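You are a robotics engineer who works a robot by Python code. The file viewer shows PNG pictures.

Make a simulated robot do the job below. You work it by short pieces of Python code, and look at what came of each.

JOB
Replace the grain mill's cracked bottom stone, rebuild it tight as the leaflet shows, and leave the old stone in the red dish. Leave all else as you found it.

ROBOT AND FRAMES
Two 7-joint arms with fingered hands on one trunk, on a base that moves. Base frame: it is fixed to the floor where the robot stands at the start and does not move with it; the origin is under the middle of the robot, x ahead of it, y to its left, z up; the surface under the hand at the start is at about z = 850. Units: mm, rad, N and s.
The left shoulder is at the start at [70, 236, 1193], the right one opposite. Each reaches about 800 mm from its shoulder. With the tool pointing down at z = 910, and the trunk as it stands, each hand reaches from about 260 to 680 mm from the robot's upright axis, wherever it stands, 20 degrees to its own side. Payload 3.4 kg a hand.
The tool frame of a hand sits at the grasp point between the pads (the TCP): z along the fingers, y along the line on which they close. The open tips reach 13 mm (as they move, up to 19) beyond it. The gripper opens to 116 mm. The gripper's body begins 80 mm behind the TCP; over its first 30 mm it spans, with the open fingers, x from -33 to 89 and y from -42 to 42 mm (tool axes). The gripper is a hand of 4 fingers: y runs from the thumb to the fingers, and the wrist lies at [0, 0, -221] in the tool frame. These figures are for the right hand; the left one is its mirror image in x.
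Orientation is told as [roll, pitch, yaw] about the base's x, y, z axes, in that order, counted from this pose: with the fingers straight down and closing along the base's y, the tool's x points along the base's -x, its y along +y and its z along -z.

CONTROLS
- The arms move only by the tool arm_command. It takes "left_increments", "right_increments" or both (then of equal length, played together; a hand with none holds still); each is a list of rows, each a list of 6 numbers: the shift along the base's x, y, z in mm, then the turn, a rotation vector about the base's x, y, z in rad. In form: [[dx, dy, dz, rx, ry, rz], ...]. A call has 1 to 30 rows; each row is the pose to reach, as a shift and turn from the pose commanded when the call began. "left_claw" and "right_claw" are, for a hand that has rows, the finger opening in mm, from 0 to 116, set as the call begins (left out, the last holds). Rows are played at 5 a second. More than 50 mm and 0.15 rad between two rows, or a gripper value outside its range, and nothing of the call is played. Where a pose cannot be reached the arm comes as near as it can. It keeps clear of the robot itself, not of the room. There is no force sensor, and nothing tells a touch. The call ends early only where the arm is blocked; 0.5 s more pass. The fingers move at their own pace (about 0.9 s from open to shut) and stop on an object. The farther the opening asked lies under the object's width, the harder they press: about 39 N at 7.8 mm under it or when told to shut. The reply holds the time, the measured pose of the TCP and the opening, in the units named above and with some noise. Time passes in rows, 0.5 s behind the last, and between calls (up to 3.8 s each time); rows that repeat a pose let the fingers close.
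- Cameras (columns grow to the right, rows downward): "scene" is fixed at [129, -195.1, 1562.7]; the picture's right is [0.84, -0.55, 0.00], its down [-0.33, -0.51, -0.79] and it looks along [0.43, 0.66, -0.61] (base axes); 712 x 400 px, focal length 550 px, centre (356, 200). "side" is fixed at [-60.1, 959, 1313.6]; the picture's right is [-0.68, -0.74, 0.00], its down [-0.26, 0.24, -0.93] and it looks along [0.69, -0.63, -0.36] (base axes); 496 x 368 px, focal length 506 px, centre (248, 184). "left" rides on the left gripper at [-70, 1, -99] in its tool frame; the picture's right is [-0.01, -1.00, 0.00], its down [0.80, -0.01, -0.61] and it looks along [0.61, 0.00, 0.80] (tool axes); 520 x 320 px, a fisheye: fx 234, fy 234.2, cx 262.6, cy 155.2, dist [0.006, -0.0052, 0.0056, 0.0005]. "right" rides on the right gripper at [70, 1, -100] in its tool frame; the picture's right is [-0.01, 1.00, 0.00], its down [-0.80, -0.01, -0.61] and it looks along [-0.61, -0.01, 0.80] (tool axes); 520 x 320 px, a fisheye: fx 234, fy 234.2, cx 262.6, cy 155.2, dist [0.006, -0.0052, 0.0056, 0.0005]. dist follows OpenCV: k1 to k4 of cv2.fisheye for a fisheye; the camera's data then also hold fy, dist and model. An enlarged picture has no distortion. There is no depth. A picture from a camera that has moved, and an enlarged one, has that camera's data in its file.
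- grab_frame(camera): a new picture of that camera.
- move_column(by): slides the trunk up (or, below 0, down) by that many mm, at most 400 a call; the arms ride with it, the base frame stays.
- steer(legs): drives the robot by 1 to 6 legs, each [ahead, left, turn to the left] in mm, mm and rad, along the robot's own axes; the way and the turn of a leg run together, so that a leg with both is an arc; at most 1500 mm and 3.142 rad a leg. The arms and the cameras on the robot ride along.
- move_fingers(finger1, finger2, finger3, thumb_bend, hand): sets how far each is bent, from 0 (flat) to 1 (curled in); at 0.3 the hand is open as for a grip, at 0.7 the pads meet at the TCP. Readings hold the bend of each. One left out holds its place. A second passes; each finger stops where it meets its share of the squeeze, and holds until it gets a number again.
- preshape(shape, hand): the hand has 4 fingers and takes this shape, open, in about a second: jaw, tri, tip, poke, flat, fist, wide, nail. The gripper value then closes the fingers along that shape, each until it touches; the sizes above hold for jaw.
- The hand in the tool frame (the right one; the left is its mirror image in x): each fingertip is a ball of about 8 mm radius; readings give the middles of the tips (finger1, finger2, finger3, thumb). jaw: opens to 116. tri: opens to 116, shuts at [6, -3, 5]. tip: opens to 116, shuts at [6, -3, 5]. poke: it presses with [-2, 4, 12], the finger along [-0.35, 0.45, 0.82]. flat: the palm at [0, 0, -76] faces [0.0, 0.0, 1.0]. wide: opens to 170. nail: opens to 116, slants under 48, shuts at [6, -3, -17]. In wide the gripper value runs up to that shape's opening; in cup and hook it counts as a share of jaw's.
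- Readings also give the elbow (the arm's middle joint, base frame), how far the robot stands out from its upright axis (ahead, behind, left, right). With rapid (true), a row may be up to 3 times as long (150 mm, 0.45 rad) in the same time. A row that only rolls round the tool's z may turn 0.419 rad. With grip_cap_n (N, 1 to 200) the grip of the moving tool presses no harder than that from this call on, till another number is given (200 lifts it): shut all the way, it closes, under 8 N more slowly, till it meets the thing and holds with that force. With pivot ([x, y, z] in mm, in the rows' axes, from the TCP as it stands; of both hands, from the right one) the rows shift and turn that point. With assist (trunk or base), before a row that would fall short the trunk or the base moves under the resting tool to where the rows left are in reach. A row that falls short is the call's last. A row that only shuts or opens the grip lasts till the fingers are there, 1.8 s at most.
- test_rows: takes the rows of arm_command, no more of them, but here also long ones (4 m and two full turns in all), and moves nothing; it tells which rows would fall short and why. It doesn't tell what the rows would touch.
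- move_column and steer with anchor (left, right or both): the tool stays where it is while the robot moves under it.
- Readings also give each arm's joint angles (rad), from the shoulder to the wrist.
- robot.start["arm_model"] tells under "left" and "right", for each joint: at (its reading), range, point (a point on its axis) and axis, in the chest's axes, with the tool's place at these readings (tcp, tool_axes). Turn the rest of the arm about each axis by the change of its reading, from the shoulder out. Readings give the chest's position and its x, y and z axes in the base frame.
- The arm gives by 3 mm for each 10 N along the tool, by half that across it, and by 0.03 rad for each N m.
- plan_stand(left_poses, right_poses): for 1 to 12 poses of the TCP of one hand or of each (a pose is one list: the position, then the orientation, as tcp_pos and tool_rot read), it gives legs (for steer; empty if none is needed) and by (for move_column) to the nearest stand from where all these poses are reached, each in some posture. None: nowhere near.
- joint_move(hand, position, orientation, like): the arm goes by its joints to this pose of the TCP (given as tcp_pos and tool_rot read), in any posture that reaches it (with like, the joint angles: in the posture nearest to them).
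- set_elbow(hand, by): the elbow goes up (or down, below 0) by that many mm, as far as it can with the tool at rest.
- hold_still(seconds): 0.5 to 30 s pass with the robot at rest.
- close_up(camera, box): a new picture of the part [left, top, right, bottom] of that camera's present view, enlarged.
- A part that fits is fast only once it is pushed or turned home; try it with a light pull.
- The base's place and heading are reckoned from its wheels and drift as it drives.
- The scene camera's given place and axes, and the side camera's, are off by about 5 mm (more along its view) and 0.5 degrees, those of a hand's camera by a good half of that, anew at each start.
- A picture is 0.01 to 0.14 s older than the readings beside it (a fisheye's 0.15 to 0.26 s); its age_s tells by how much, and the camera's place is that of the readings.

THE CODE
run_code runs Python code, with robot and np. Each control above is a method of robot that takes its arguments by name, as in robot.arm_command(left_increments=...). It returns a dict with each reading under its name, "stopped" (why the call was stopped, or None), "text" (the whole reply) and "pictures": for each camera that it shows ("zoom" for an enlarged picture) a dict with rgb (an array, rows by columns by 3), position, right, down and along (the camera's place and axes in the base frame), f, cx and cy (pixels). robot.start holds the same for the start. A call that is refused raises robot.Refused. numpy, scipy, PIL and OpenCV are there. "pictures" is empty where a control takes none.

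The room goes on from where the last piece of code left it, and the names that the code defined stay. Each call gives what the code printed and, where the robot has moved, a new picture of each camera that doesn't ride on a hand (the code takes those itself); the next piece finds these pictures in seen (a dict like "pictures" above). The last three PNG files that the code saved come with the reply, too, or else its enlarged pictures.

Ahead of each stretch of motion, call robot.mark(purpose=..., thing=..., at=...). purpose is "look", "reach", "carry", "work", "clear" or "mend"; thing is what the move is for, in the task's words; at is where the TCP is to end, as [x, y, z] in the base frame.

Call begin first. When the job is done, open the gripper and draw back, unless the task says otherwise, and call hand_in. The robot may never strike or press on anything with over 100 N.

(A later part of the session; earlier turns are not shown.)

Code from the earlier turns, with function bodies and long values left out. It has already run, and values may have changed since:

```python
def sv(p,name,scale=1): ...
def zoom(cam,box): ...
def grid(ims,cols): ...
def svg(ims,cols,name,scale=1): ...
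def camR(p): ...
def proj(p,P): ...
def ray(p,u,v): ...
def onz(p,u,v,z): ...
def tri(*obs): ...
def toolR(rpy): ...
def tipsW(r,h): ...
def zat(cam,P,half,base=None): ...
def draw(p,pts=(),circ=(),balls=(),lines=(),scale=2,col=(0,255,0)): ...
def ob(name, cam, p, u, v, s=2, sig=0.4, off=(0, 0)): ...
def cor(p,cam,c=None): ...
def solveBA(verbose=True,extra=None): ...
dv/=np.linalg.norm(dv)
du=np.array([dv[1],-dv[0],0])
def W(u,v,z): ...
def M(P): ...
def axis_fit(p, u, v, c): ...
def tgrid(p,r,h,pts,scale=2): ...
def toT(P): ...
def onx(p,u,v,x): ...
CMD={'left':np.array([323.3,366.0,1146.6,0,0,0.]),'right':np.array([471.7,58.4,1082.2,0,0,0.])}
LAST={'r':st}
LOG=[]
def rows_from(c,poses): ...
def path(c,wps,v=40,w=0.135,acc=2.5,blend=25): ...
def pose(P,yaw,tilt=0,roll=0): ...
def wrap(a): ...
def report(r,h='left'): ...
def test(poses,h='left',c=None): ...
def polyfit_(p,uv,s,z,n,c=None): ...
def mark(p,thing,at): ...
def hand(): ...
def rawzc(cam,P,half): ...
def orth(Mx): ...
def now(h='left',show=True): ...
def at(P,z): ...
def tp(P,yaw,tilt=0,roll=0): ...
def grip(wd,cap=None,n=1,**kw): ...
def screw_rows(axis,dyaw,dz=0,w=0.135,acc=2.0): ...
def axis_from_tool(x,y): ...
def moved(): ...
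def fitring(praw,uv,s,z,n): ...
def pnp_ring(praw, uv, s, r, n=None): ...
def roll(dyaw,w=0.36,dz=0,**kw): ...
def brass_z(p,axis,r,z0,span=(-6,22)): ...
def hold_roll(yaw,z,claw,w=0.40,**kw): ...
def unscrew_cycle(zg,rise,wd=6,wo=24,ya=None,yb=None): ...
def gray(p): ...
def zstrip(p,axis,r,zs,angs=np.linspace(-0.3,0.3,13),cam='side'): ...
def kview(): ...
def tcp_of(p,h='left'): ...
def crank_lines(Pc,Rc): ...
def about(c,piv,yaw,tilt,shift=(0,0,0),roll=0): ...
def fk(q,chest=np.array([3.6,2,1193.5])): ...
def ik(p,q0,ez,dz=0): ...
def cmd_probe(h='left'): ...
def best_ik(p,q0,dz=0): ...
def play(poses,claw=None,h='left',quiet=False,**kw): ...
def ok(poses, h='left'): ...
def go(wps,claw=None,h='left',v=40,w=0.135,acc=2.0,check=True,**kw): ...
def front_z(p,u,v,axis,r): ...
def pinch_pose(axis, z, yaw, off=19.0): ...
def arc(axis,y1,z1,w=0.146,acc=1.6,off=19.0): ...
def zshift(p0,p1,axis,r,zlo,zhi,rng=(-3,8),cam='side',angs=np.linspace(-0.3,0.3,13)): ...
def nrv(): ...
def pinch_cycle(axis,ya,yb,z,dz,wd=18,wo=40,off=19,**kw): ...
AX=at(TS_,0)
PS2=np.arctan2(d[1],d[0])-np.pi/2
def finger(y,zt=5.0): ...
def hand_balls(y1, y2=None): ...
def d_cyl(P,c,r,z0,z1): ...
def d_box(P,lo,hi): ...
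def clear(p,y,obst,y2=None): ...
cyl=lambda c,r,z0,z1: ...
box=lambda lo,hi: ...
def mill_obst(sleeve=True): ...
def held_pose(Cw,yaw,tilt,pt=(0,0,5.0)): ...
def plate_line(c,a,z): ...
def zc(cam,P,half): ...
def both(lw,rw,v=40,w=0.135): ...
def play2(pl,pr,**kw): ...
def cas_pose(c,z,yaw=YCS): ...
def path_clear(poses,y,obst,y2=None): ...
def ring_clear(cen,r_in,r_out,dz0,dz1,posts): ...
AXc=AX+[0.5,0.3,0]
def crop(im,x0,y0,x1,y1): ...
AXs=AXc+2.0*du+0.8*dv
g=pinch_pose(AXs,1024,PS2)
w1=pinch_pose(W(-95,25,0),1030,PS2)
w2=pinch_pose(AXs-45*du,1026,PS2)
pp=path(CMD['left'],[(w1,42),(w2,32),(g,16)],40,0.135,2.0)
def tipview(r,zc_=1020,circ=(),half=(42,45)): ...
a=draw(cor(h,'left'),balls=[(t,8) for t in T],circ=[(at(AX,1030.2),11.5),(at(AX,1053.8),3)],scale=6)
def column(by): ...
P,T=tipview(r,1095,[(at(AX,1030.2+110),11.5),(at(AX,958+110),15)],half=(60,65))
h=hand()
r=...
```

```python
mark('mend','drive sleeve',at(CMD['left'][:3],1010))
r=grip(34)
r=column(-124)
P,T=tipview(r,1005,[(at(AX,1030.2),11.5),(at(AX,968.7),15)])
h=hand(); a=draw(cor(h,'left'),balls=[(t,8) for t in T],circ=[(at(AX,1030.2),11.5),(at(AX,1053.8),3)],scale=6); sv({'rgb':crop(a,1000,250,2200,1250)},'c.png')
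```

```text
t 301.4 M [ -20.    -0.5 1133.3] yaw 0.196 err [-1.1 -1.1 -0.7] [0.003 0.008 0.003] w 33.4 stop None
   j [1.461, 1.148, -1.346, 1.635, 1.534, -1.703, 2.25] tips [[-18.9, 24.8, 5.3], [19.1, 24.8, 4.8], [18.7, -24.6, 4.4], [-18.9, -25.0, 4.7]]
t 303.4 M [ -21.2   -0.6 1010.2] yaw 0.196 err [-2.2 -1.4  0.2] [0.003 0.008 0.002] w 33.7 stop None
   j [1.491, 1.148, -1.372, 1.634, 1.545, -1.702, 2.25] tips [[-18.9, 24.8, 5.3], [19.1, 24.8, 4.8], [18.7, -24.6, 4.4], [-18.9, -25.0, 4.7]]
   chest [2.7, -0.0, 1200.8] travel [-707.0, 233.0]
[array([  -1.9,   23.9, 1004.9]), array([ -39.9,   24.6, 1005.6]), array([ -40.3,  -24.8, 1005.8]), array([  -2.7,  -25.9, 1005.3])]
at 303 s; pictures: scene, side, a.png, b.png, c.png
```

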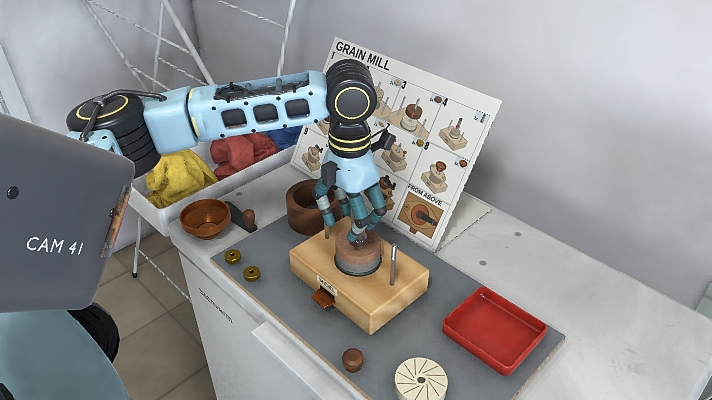

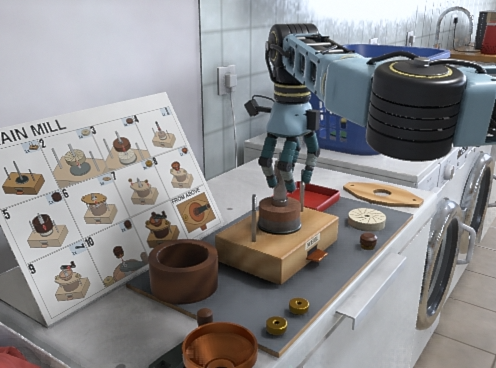

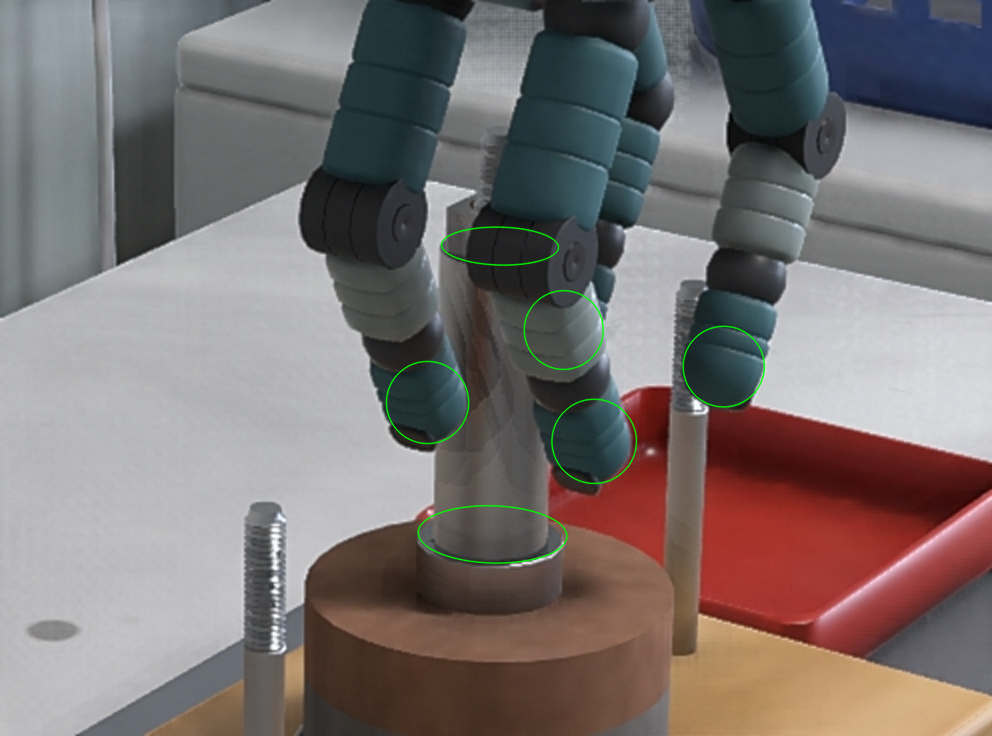

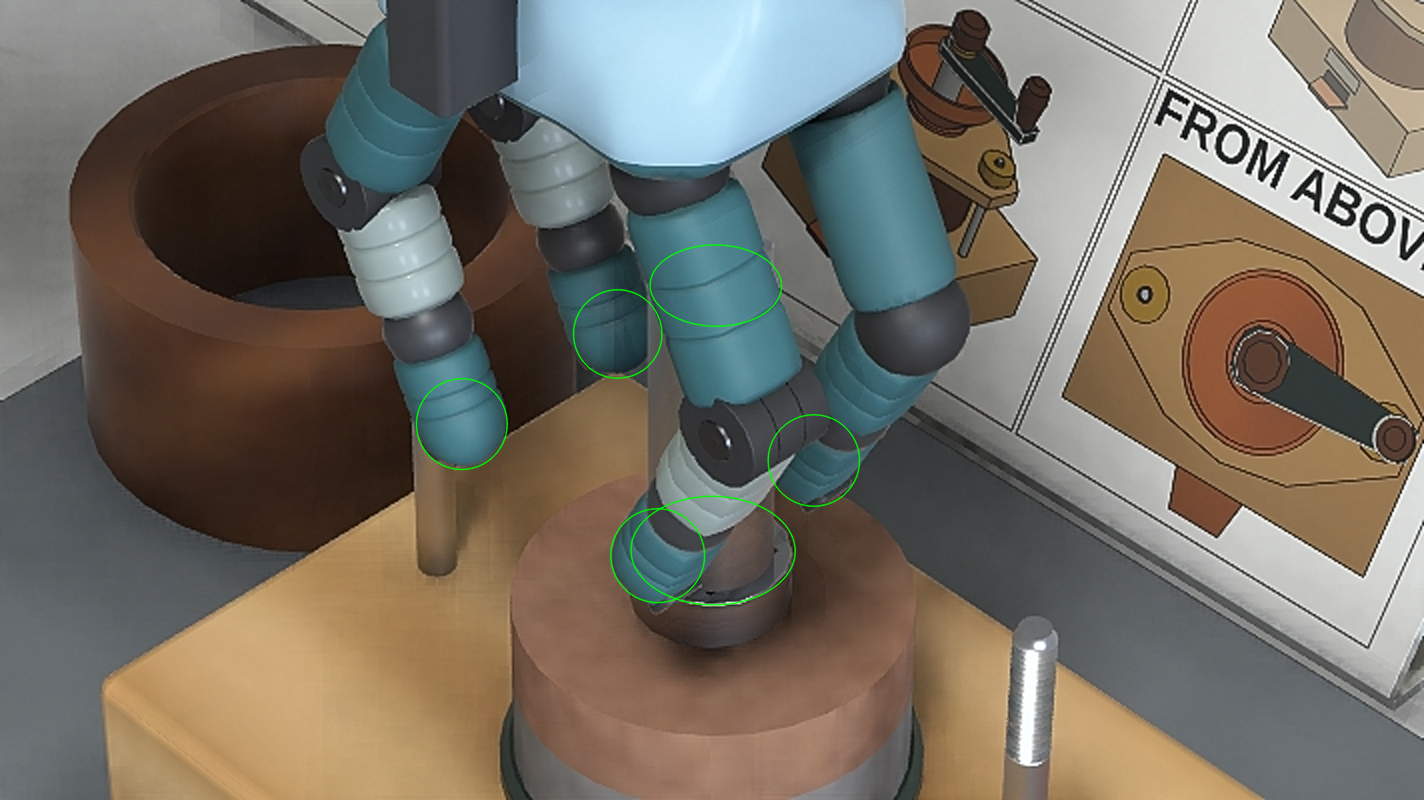

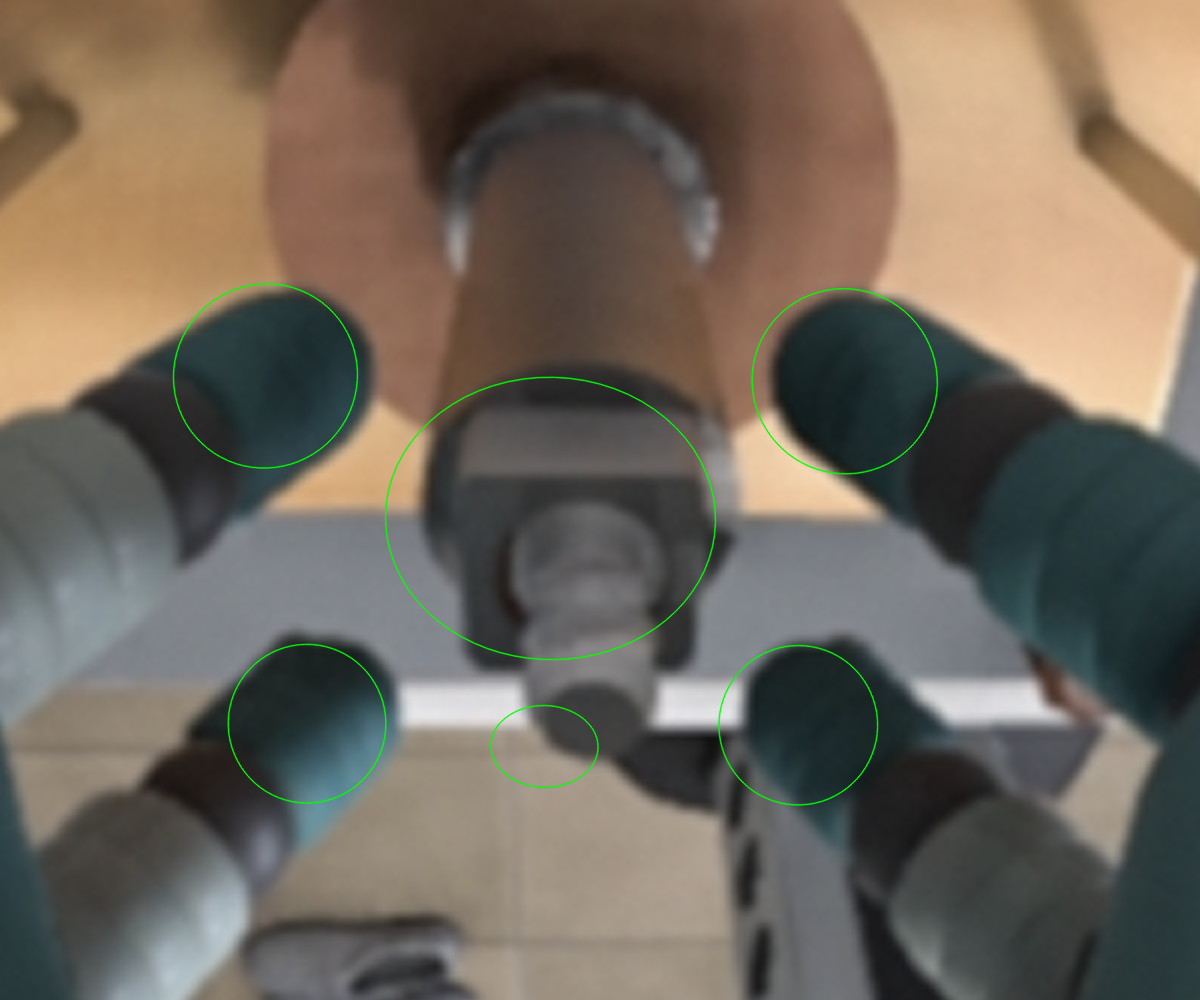

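```python
r=grip(10,24,n=5)
def ys(r,ix=(0,3)): t=np.array(r['left_fingertips']); return (t[ix[0],1]-t[ix[1],1])/2
print('half gap',ys(r))
if ys(r)>17.6:
    r=play([CMD['left']]); print('half gap',ys(r))
SLV_GRIP=CMD['left'].copy()
G0=[zc('side',at(AX,1020),60),zc('scene',at(AX,1020),70)]
if ys(r)<17.8:
    mark('carry','drive sleeve',at(CMD['left'][:3],1120))
    r=column(35)
P,T=tipview(r,1020,[(at(AX,1030.2+35),11.5),(at(AX,968.7+35),15)],half=(60,70))
h=hand(); sv(h,'c.png',2)
```

```text
t 305.1 M [ -23.3   -0.8 1010.1] yaw 0.196 err [-4.2 -2.1  0.1] [ 0.001  0.007 -0.   ] w 17.2 stop None
   j [1.487, 1.148, -1.374, 1.634, 1.546, -1.7, 2.25] tips [[-18.6, 15.2, 4.5], [19.0, 5.1, -0.3], [19.0, -5.1, -0.2], [-18.6, -14.7, 2.8]]
half gap 14.95
t 306.1 M [ -21.5   -1.4 1042.4] yaw 0.196 err [-2.3 -2.3 -2.6] [ 0.     0.009 -0.   ] w 17.2 stop None
   j [1.475, 1.145, -1.363, 1.63, 1.541, -1.702, 2.246] tips [[-18.6, 15.2, 4.5], [19.0, 5.1, -0.3], [19.0, -5.1, -0.2], [-17.9, -16.2, 4.0]]
   chest [2.2, -0.9, 1235.8] travel [-742.0, 198.0]
[array([  -2.6,   13.4, 1037.8]), array([ -40.4,    4. , 1042.9]), array([ -40.6,   -6.2, 1042.8]), array([  -3.9,  -18. , 1038.2])]
at 306 s; pictures: scene, side, a.png, b.png, c.png
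```

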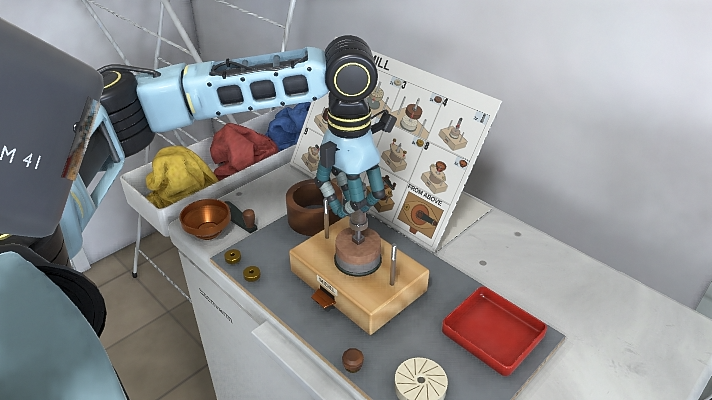

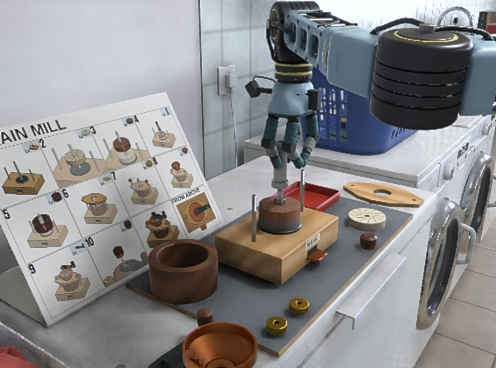

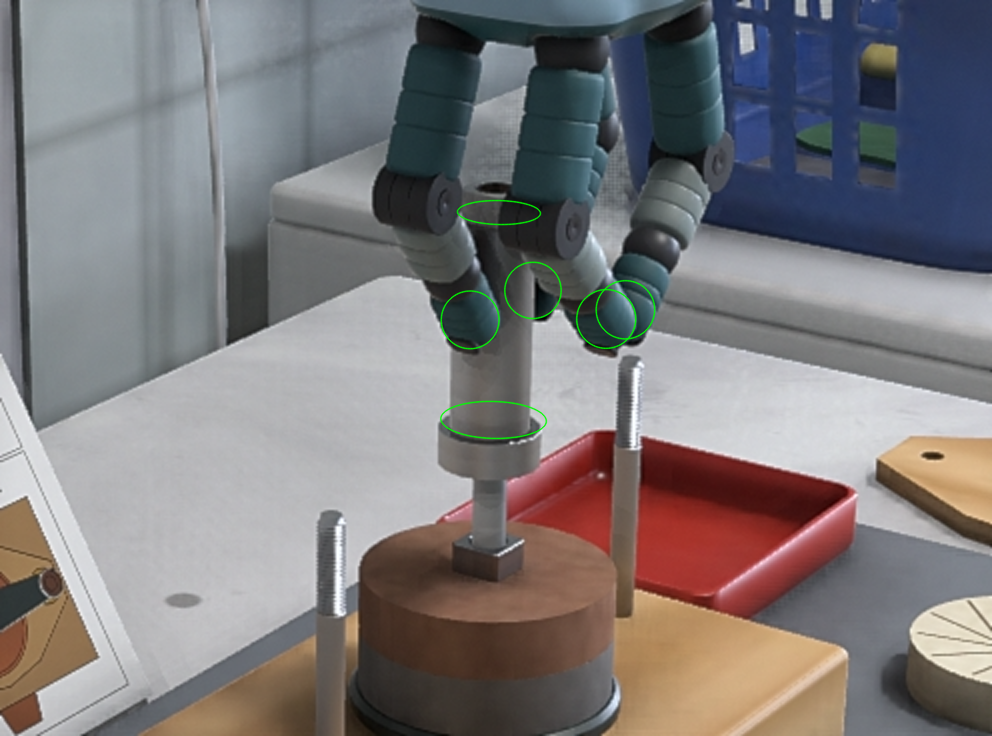

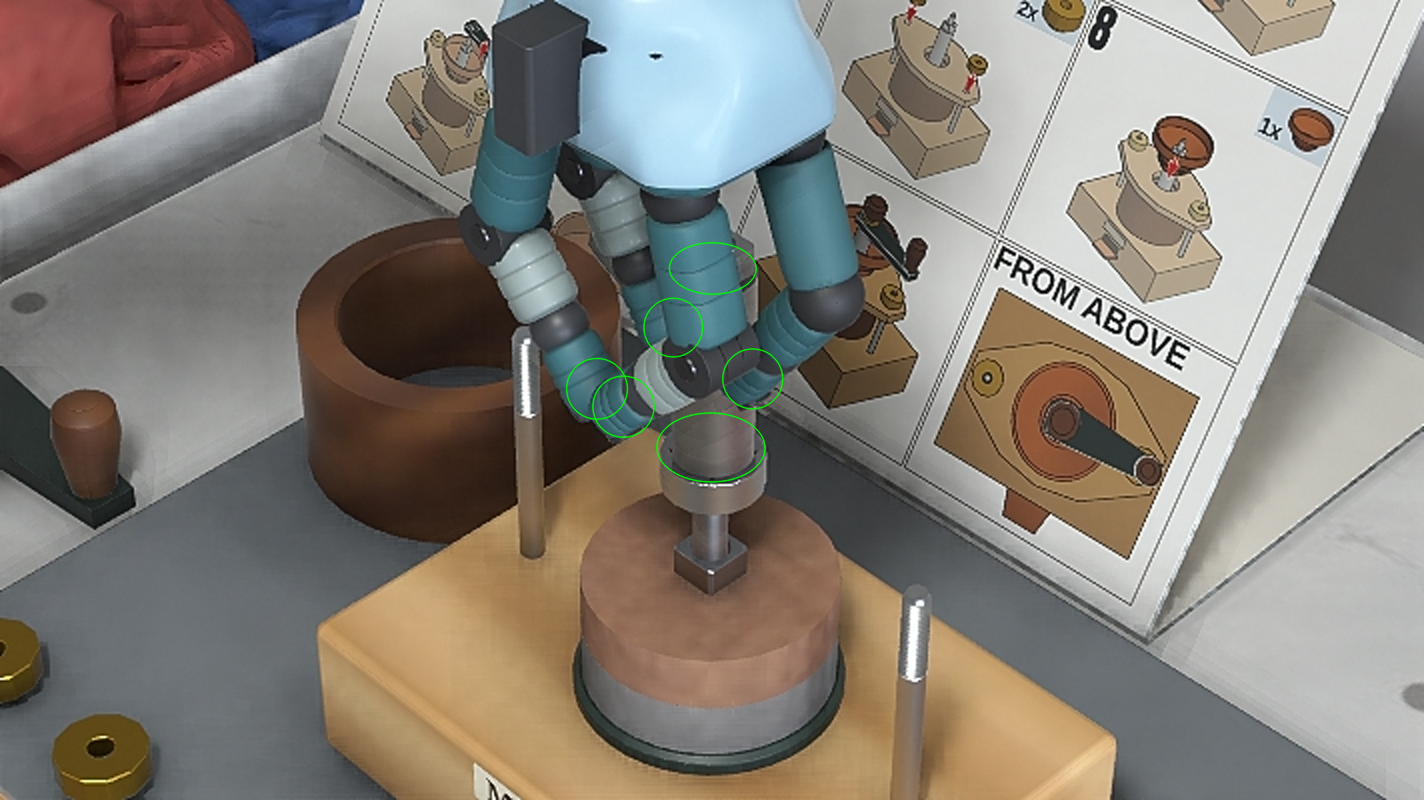

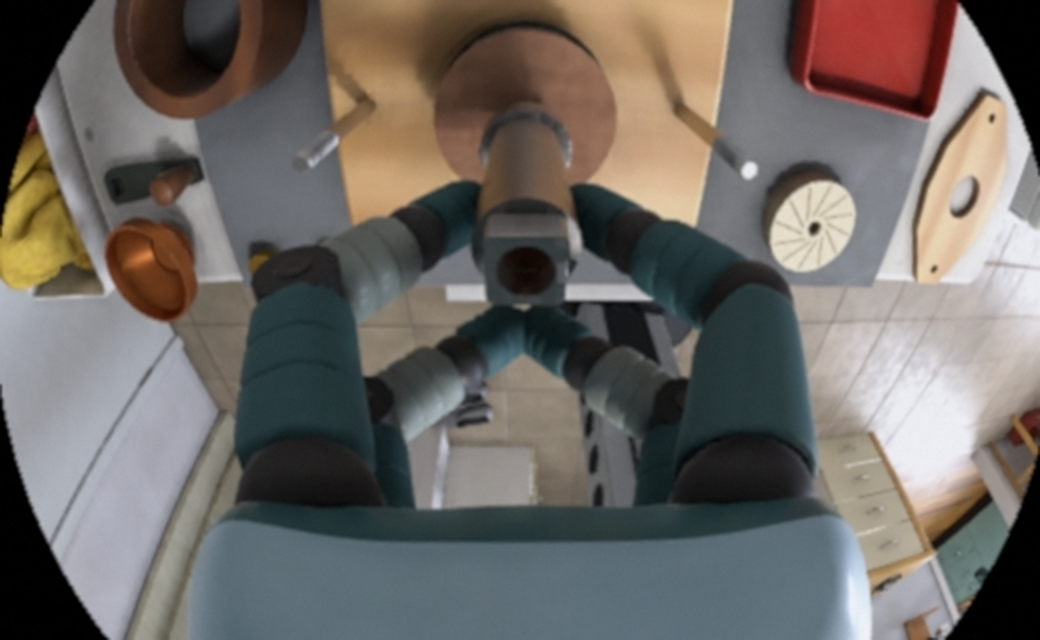

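```python
Z=[zc('side',at(AX,1030),45),zc('scene',at(AX,1030),50)]
ln=[[at(AX,960),at(AX,1090)]]
a=draw(Z[0],lines=ln,scale=2); b=draw(Z[1],lines=ln,scale=2)
sv({'rgb':a},'a.png'); sv({'rgb':b},'b.png')
g=draw(G0[0],lines=ln,scale=3); sv({'rgb':crop(g,450,150,1100,900)},'c.png')
for i in range(4): now()
```

```text
now M [ -23.4   -2.6 1041.9] err [-4.  -3.8 -3.1] [0.002 0.009 0.   ]
now M [ -23.4   -2.6 1041.9] err [-4.  -3.8 -3.1] [0.002 0.009 0.   ]
now M [ -23.4   -2.6 1041.9] err [-4.  -3.8 -3.1] [0.002 0.009 0.   ]
now M [ -23.4   -2.6 1041.9] err [-4.  -3.8 -3.1] [0.002 0.009 0.   ]
at 306 s; pictures: a.png, b.png, c.png
```

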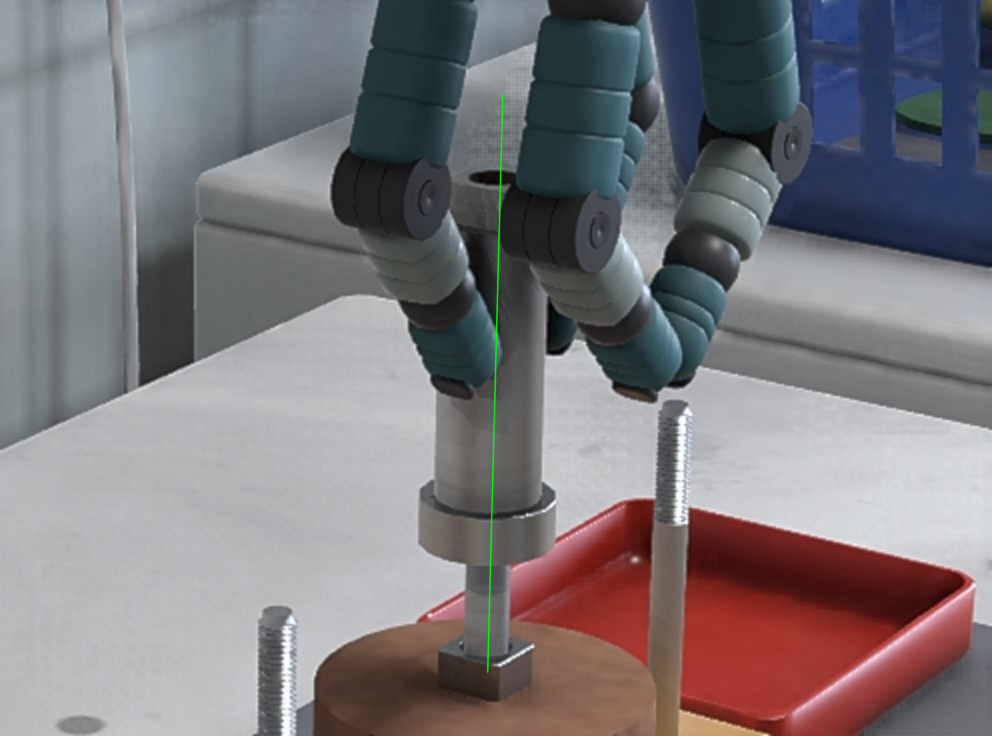

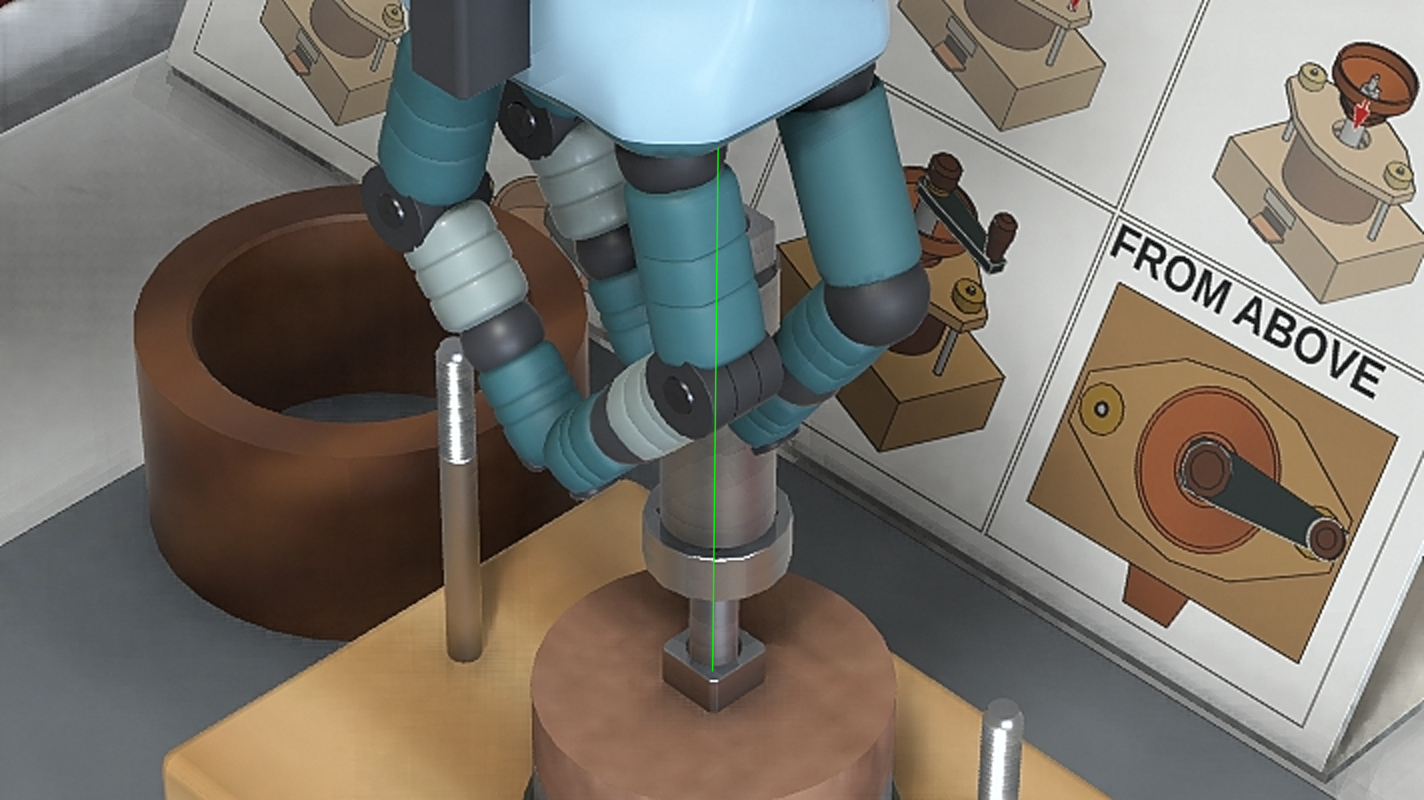

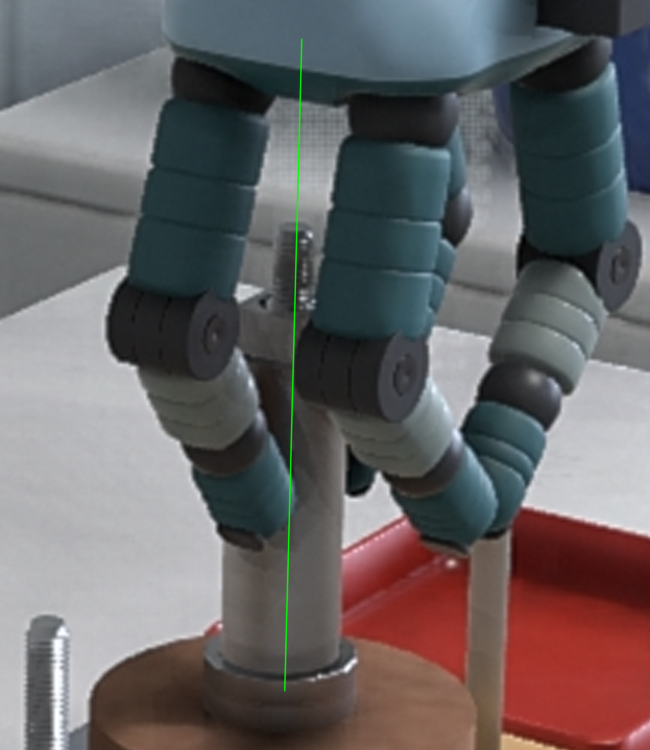

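```python
H3=hand()
mark('mend','drive sleeve',at(CMD['left'][:3],1010))
r=column(-24)
YS=PS2-np.radians(14)
AXs2=AXs+0.6*du+0.2*dv
g=pinch_pose(AXs2,1010,YS)
c0=CMD['left'].copy()
rows=[c0,c0,c0]+[pinch_pose(AXs+(AXs2-AXs)*t,c0[2]+(1010-c0[2])*t,PS2+(YS-PS2)*t) for t in (0.25,0.65,0.92,1.0)]
r=play(rows,claw=33)
P,T=tipview(r,1005,[(at(AX,1030.2),11.5),(at(AX,968.7),15)])
H4=hand(); a=draw(cor(H4,'left'),balls=[(t,8) for t in T],circ=[(at(AX,1030.2),11.5),(at(AX,1053.8),3)],scale=6); sv({'rgb':crop(a,1000,250,2200,1250)},'c.png'); now()
```

```text
t 307.1 M [ -22.    -1.9 1020. ] yaw 0.196 err [-2.7 -2.9 -1. ] [0.003 0.006 0.002] w 17.2 stop None
   j [1.48, 1.148, -1.372, 1.634, 1.543, -1.696, 2.248] tips [[-18.6, 15.2, 4.5], [19.0, 5.1, -0.3], [19.0, -5.1, -0.2], [-17.4, -14.0, 3.6]]
   chest [1.3, -0.9, 1213.6] travel [-718.0, 222.0]
t 309.7 M [ -19.9    5.4 1008.9] yaw -0.048 err [-2.4 -0.2 -1.1] [ 0.004 -0.    -0.002] w 32.3 stop None
   j [1.452, 1.161, -1.372, 1.635, 1.525, -1.665, 1.988] tips [[-18.9, 23.9, 3.9], [18.6, 23.3, 4.2], [19.2, -23.7, 5.0], [-19.3, -24.1, 4.6]]
[array([   4.6,   23.5, 1005.1]), array([ -31.7,   32.8, 1004.8]), array([ -44.6,  -12.4, 1003.8]), array([  -7.6,  -22.9, 1004.2])]
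now M [ -20.4    3.5 1009.1] err [-2.6 -2.2 -0.9] [ 0.005 -0.002 -0.002]
at 310 s; pictures: scene, side, a.png, b.png, c.png
```

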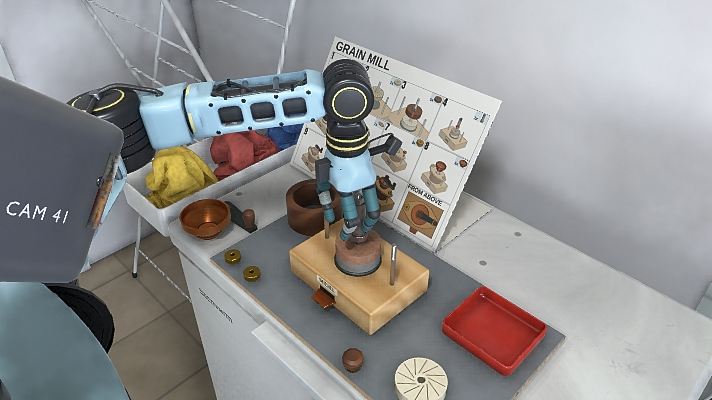

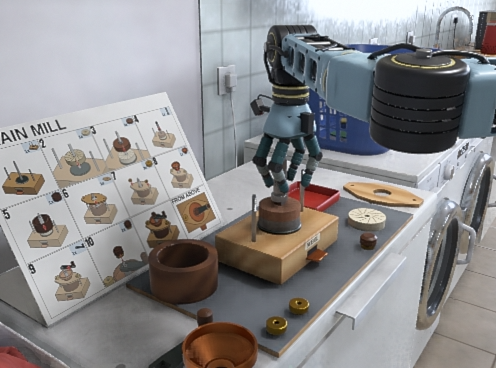

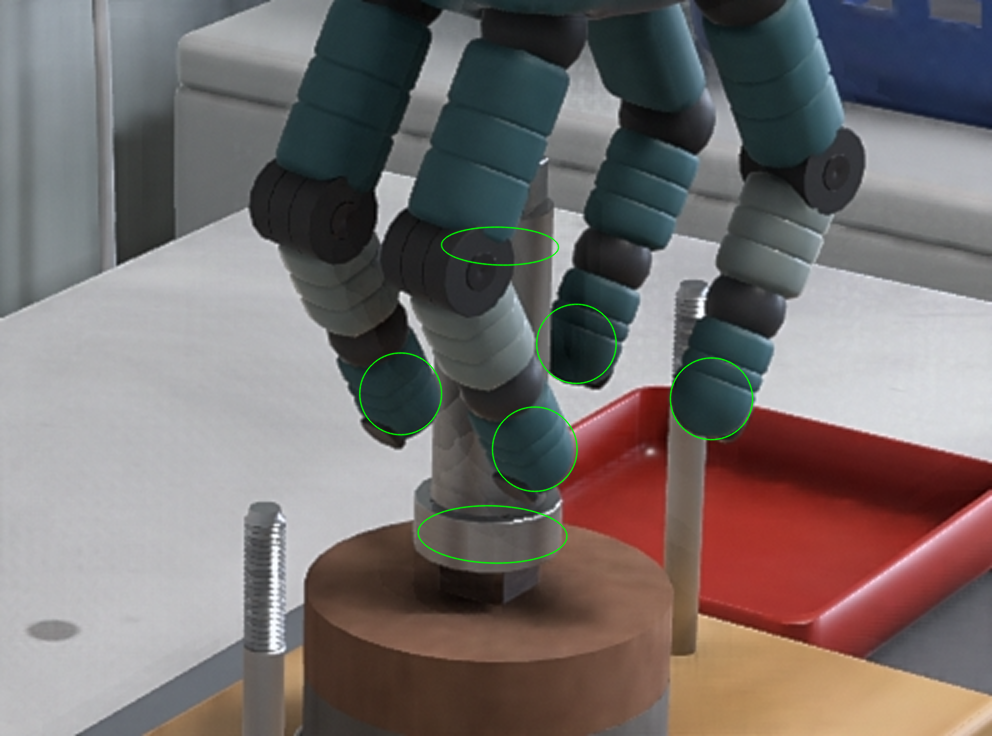

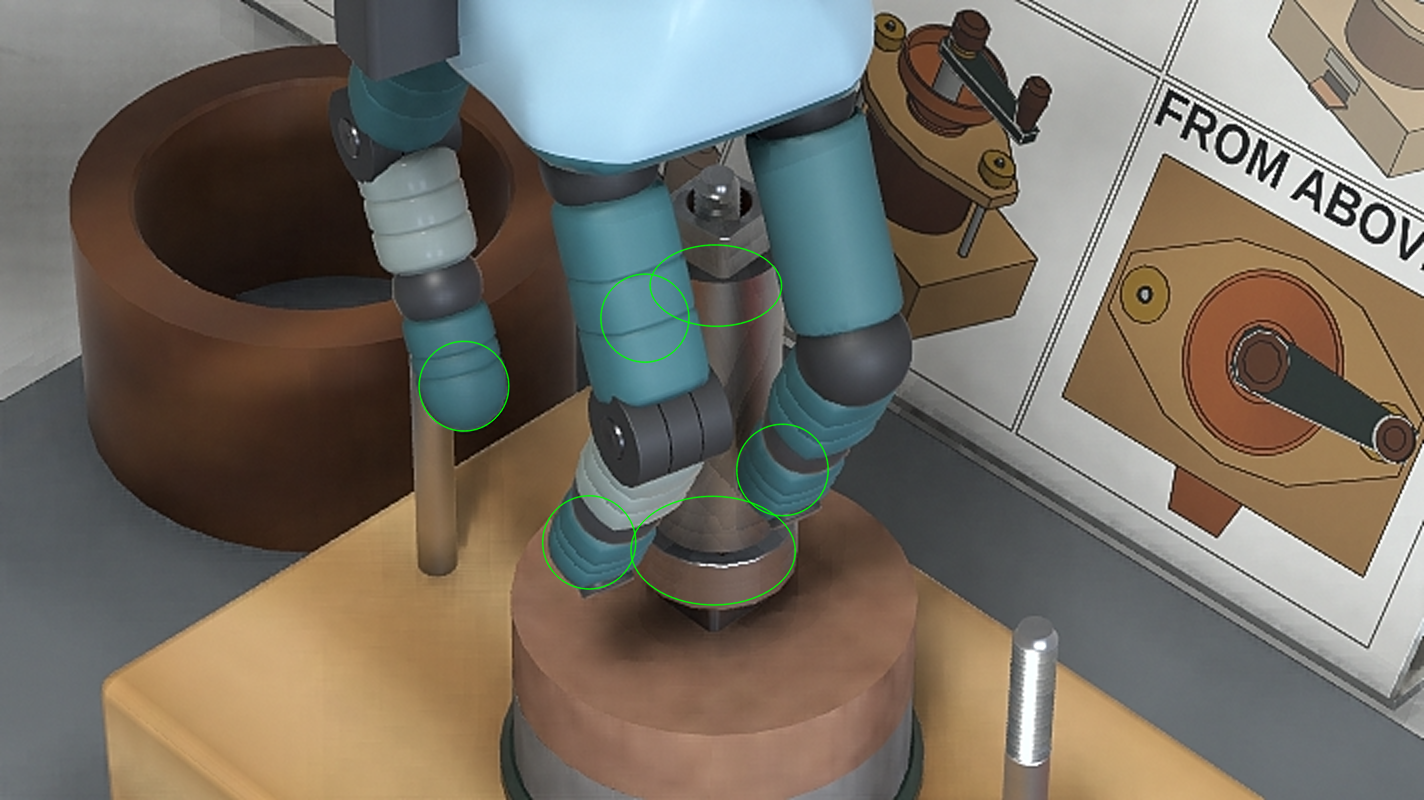

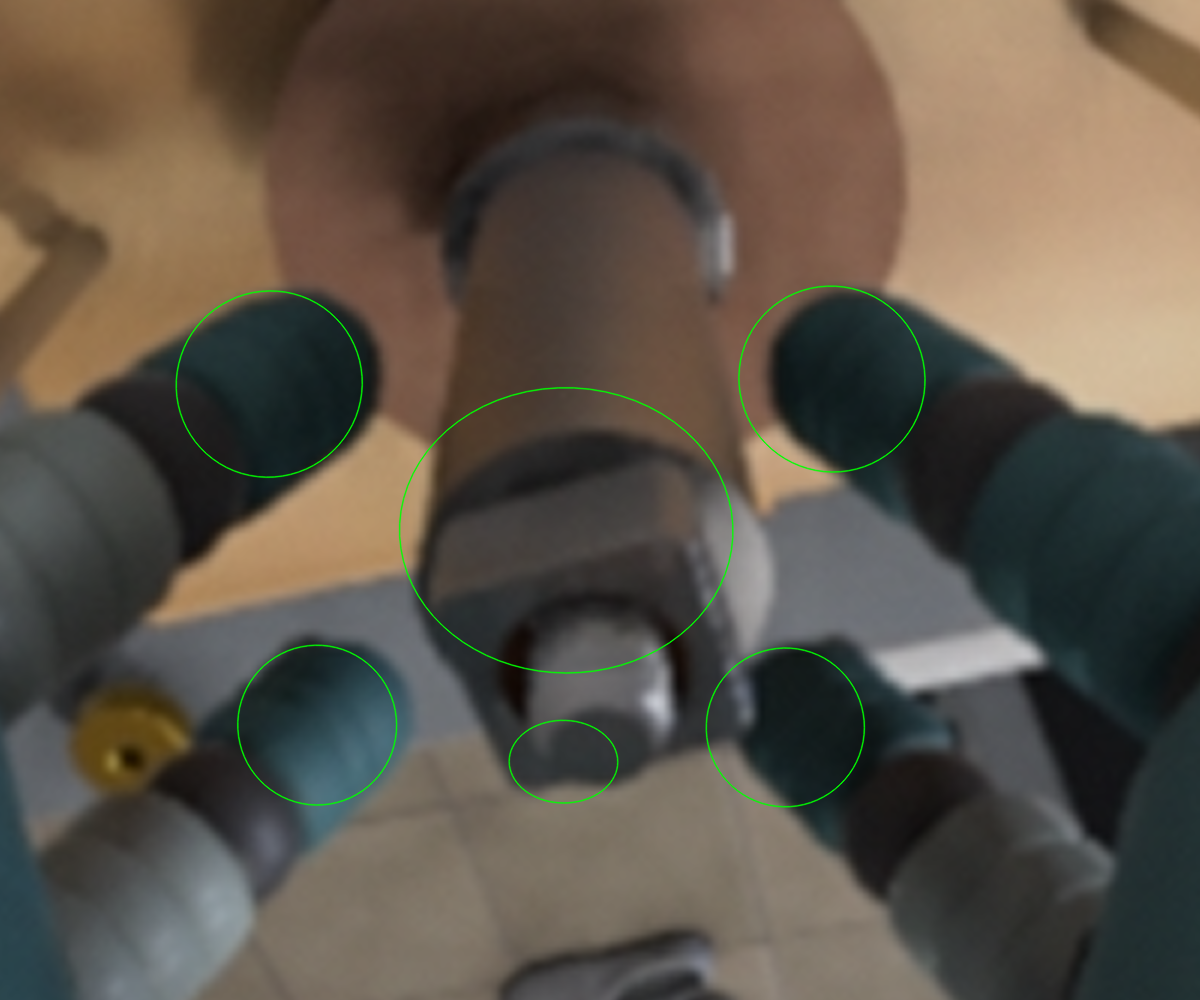

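```python
r=grip(10,20,n=5)
SLV_GRIP=CMD['left'].copy()
P,T=tipview(r,1005,[(at(AX,1039.2),11.5),(at(AX,977.7),15)])
H5=hand(); 
A=[crop(draw(x,scale=5),1000,150,1650,1000) for x in (H3,H4,H5)]
sv({'rgb':grid(A,3)},'c.png',0.8); now()
```

```text
t 311.4 M [ -19.     4.6 1008. ] yaw -0.048 err [-1.4 -0.8 -2. ] [ 0.004  0.005 -0.004] w 16.4 stop None
   j [1.452, 1.159, -1.372, 1.634, 1.525, -1.665, 1.986] tips [[-18.2, 16.5, 3.4], [19.4, 6.5, -0.1], [19.1, -4.6, -0.2], [-18.7, -15.1, 3.1]]
[array([   2.9,   15.7, 1004.6]), array([ -36. ,   16. , 1008.2]), array([ -38.7,    5.2, 1008.3]), array([  -5. ,  -14.9, 1004.7])]
now M [ -20.9    3.5 1007.9] err [-3.  -2.3 -2.1] [ 0.002  0.002 -0.007]
at 311 s; pictures: scene, side, a.png, b.png, c.png
```

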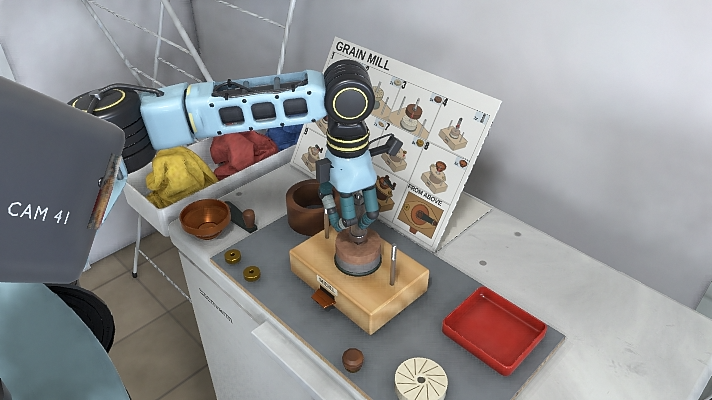

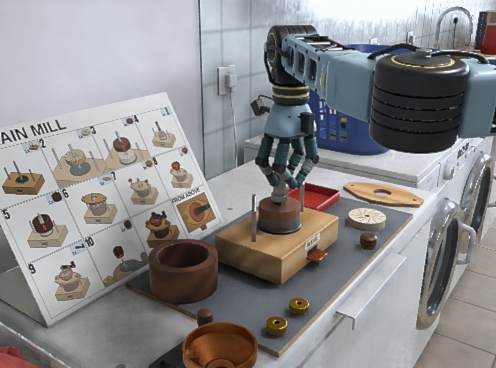

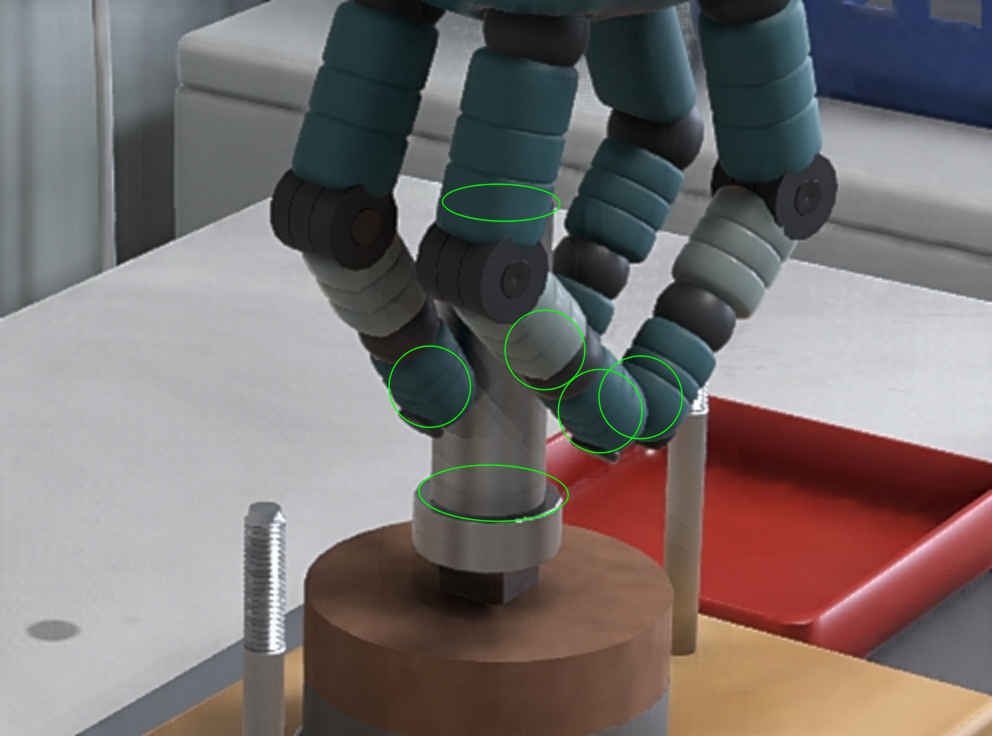

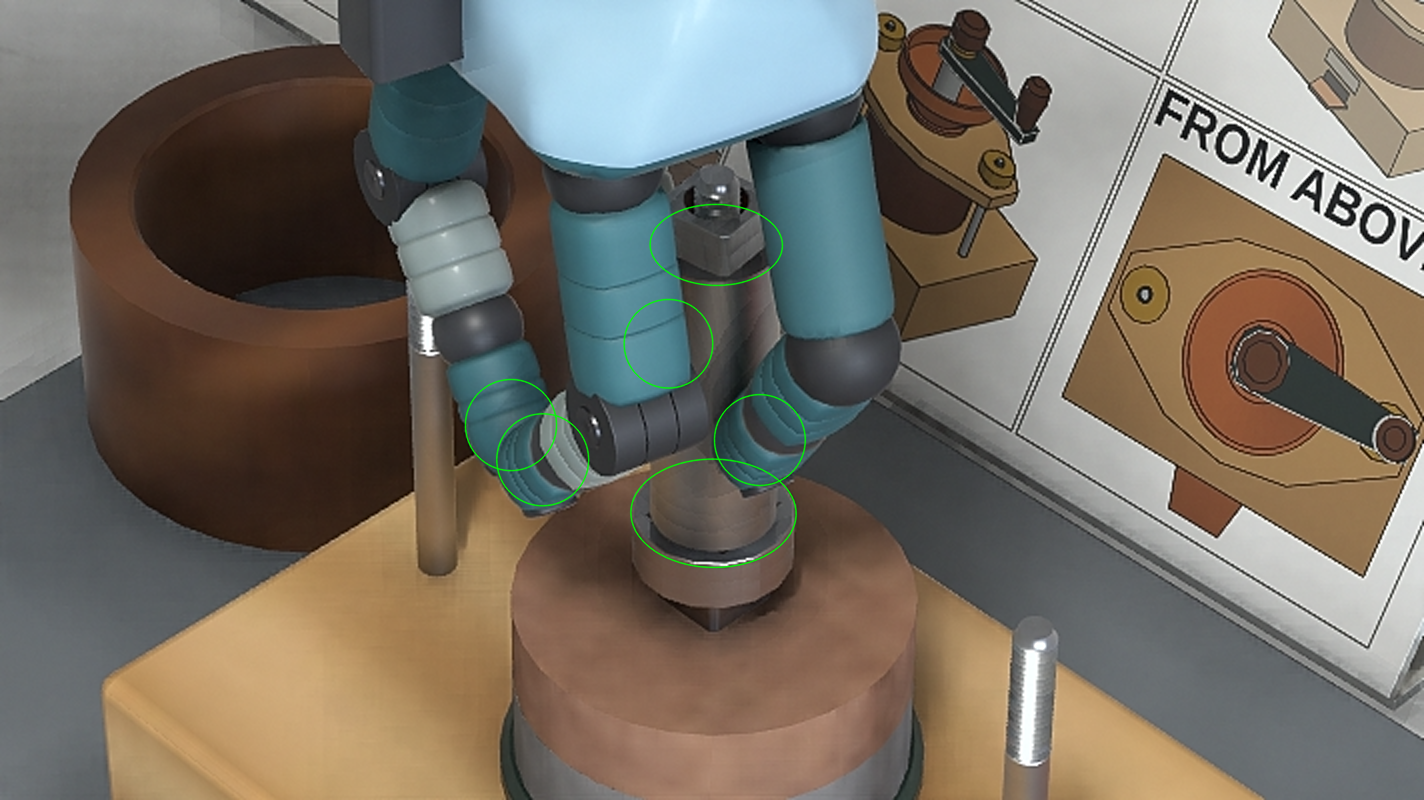

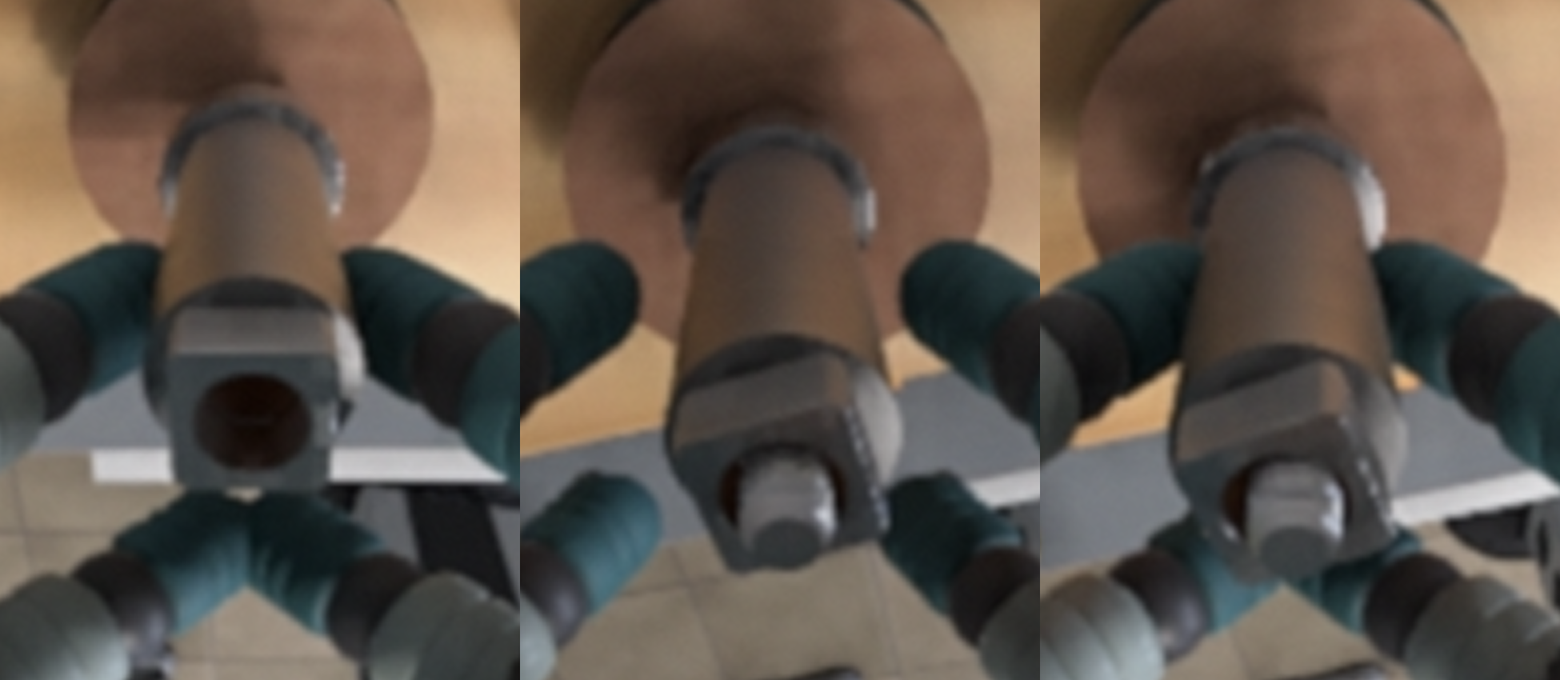

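```python
mark('carry','drive sleeve',at(CMD['left'][:3],1110))
r=column(62)
H6=hand()
P,T=tipview(r,1050,[(at(AX,1039.2+62),11.5),(at(AX,977.7+62),15)],half=(55,60))
A=[crop(draw(x,scale=5),1000,150,1650,1000) for x in (H5,H6)]
sv({'rgb':grid(A,2)},'c.png'); now()
```

```text
t 312.9 M [ -17.3    4.4 1069.7] yaw -0.048 err [ 0.3 -0.6 -2.3] [ 0.002  0.005 -0.004] w 16.4 stop None
   j [1.45, 1.157, -1.365, 1.63, 1.525, -1.672, 1.983] tips [[-18.2, 16.5, 3.4], [19.4, 6.5, -0.1], [19.1, -4.6, -0.2], [-18.7, -15.1, 3.1]]
   chest [2.2, 0.2, 1274.7] travel [-780.0, 160.0]
[array([   4.6,   15.5, 1066.2]), array([ -34.3,   15.8, 1069.9]), array([ -37.,    5., 1070.]), array([  -3.3,  -15.1, 1066.5])]
now M [ -19.1    3.2 1070.7] err [-1.2 -2.3 -1.3] [ 0.002  0.003 -0.004]
at 313 s; pictures: scene, side, a.png, b.png, c.png
```

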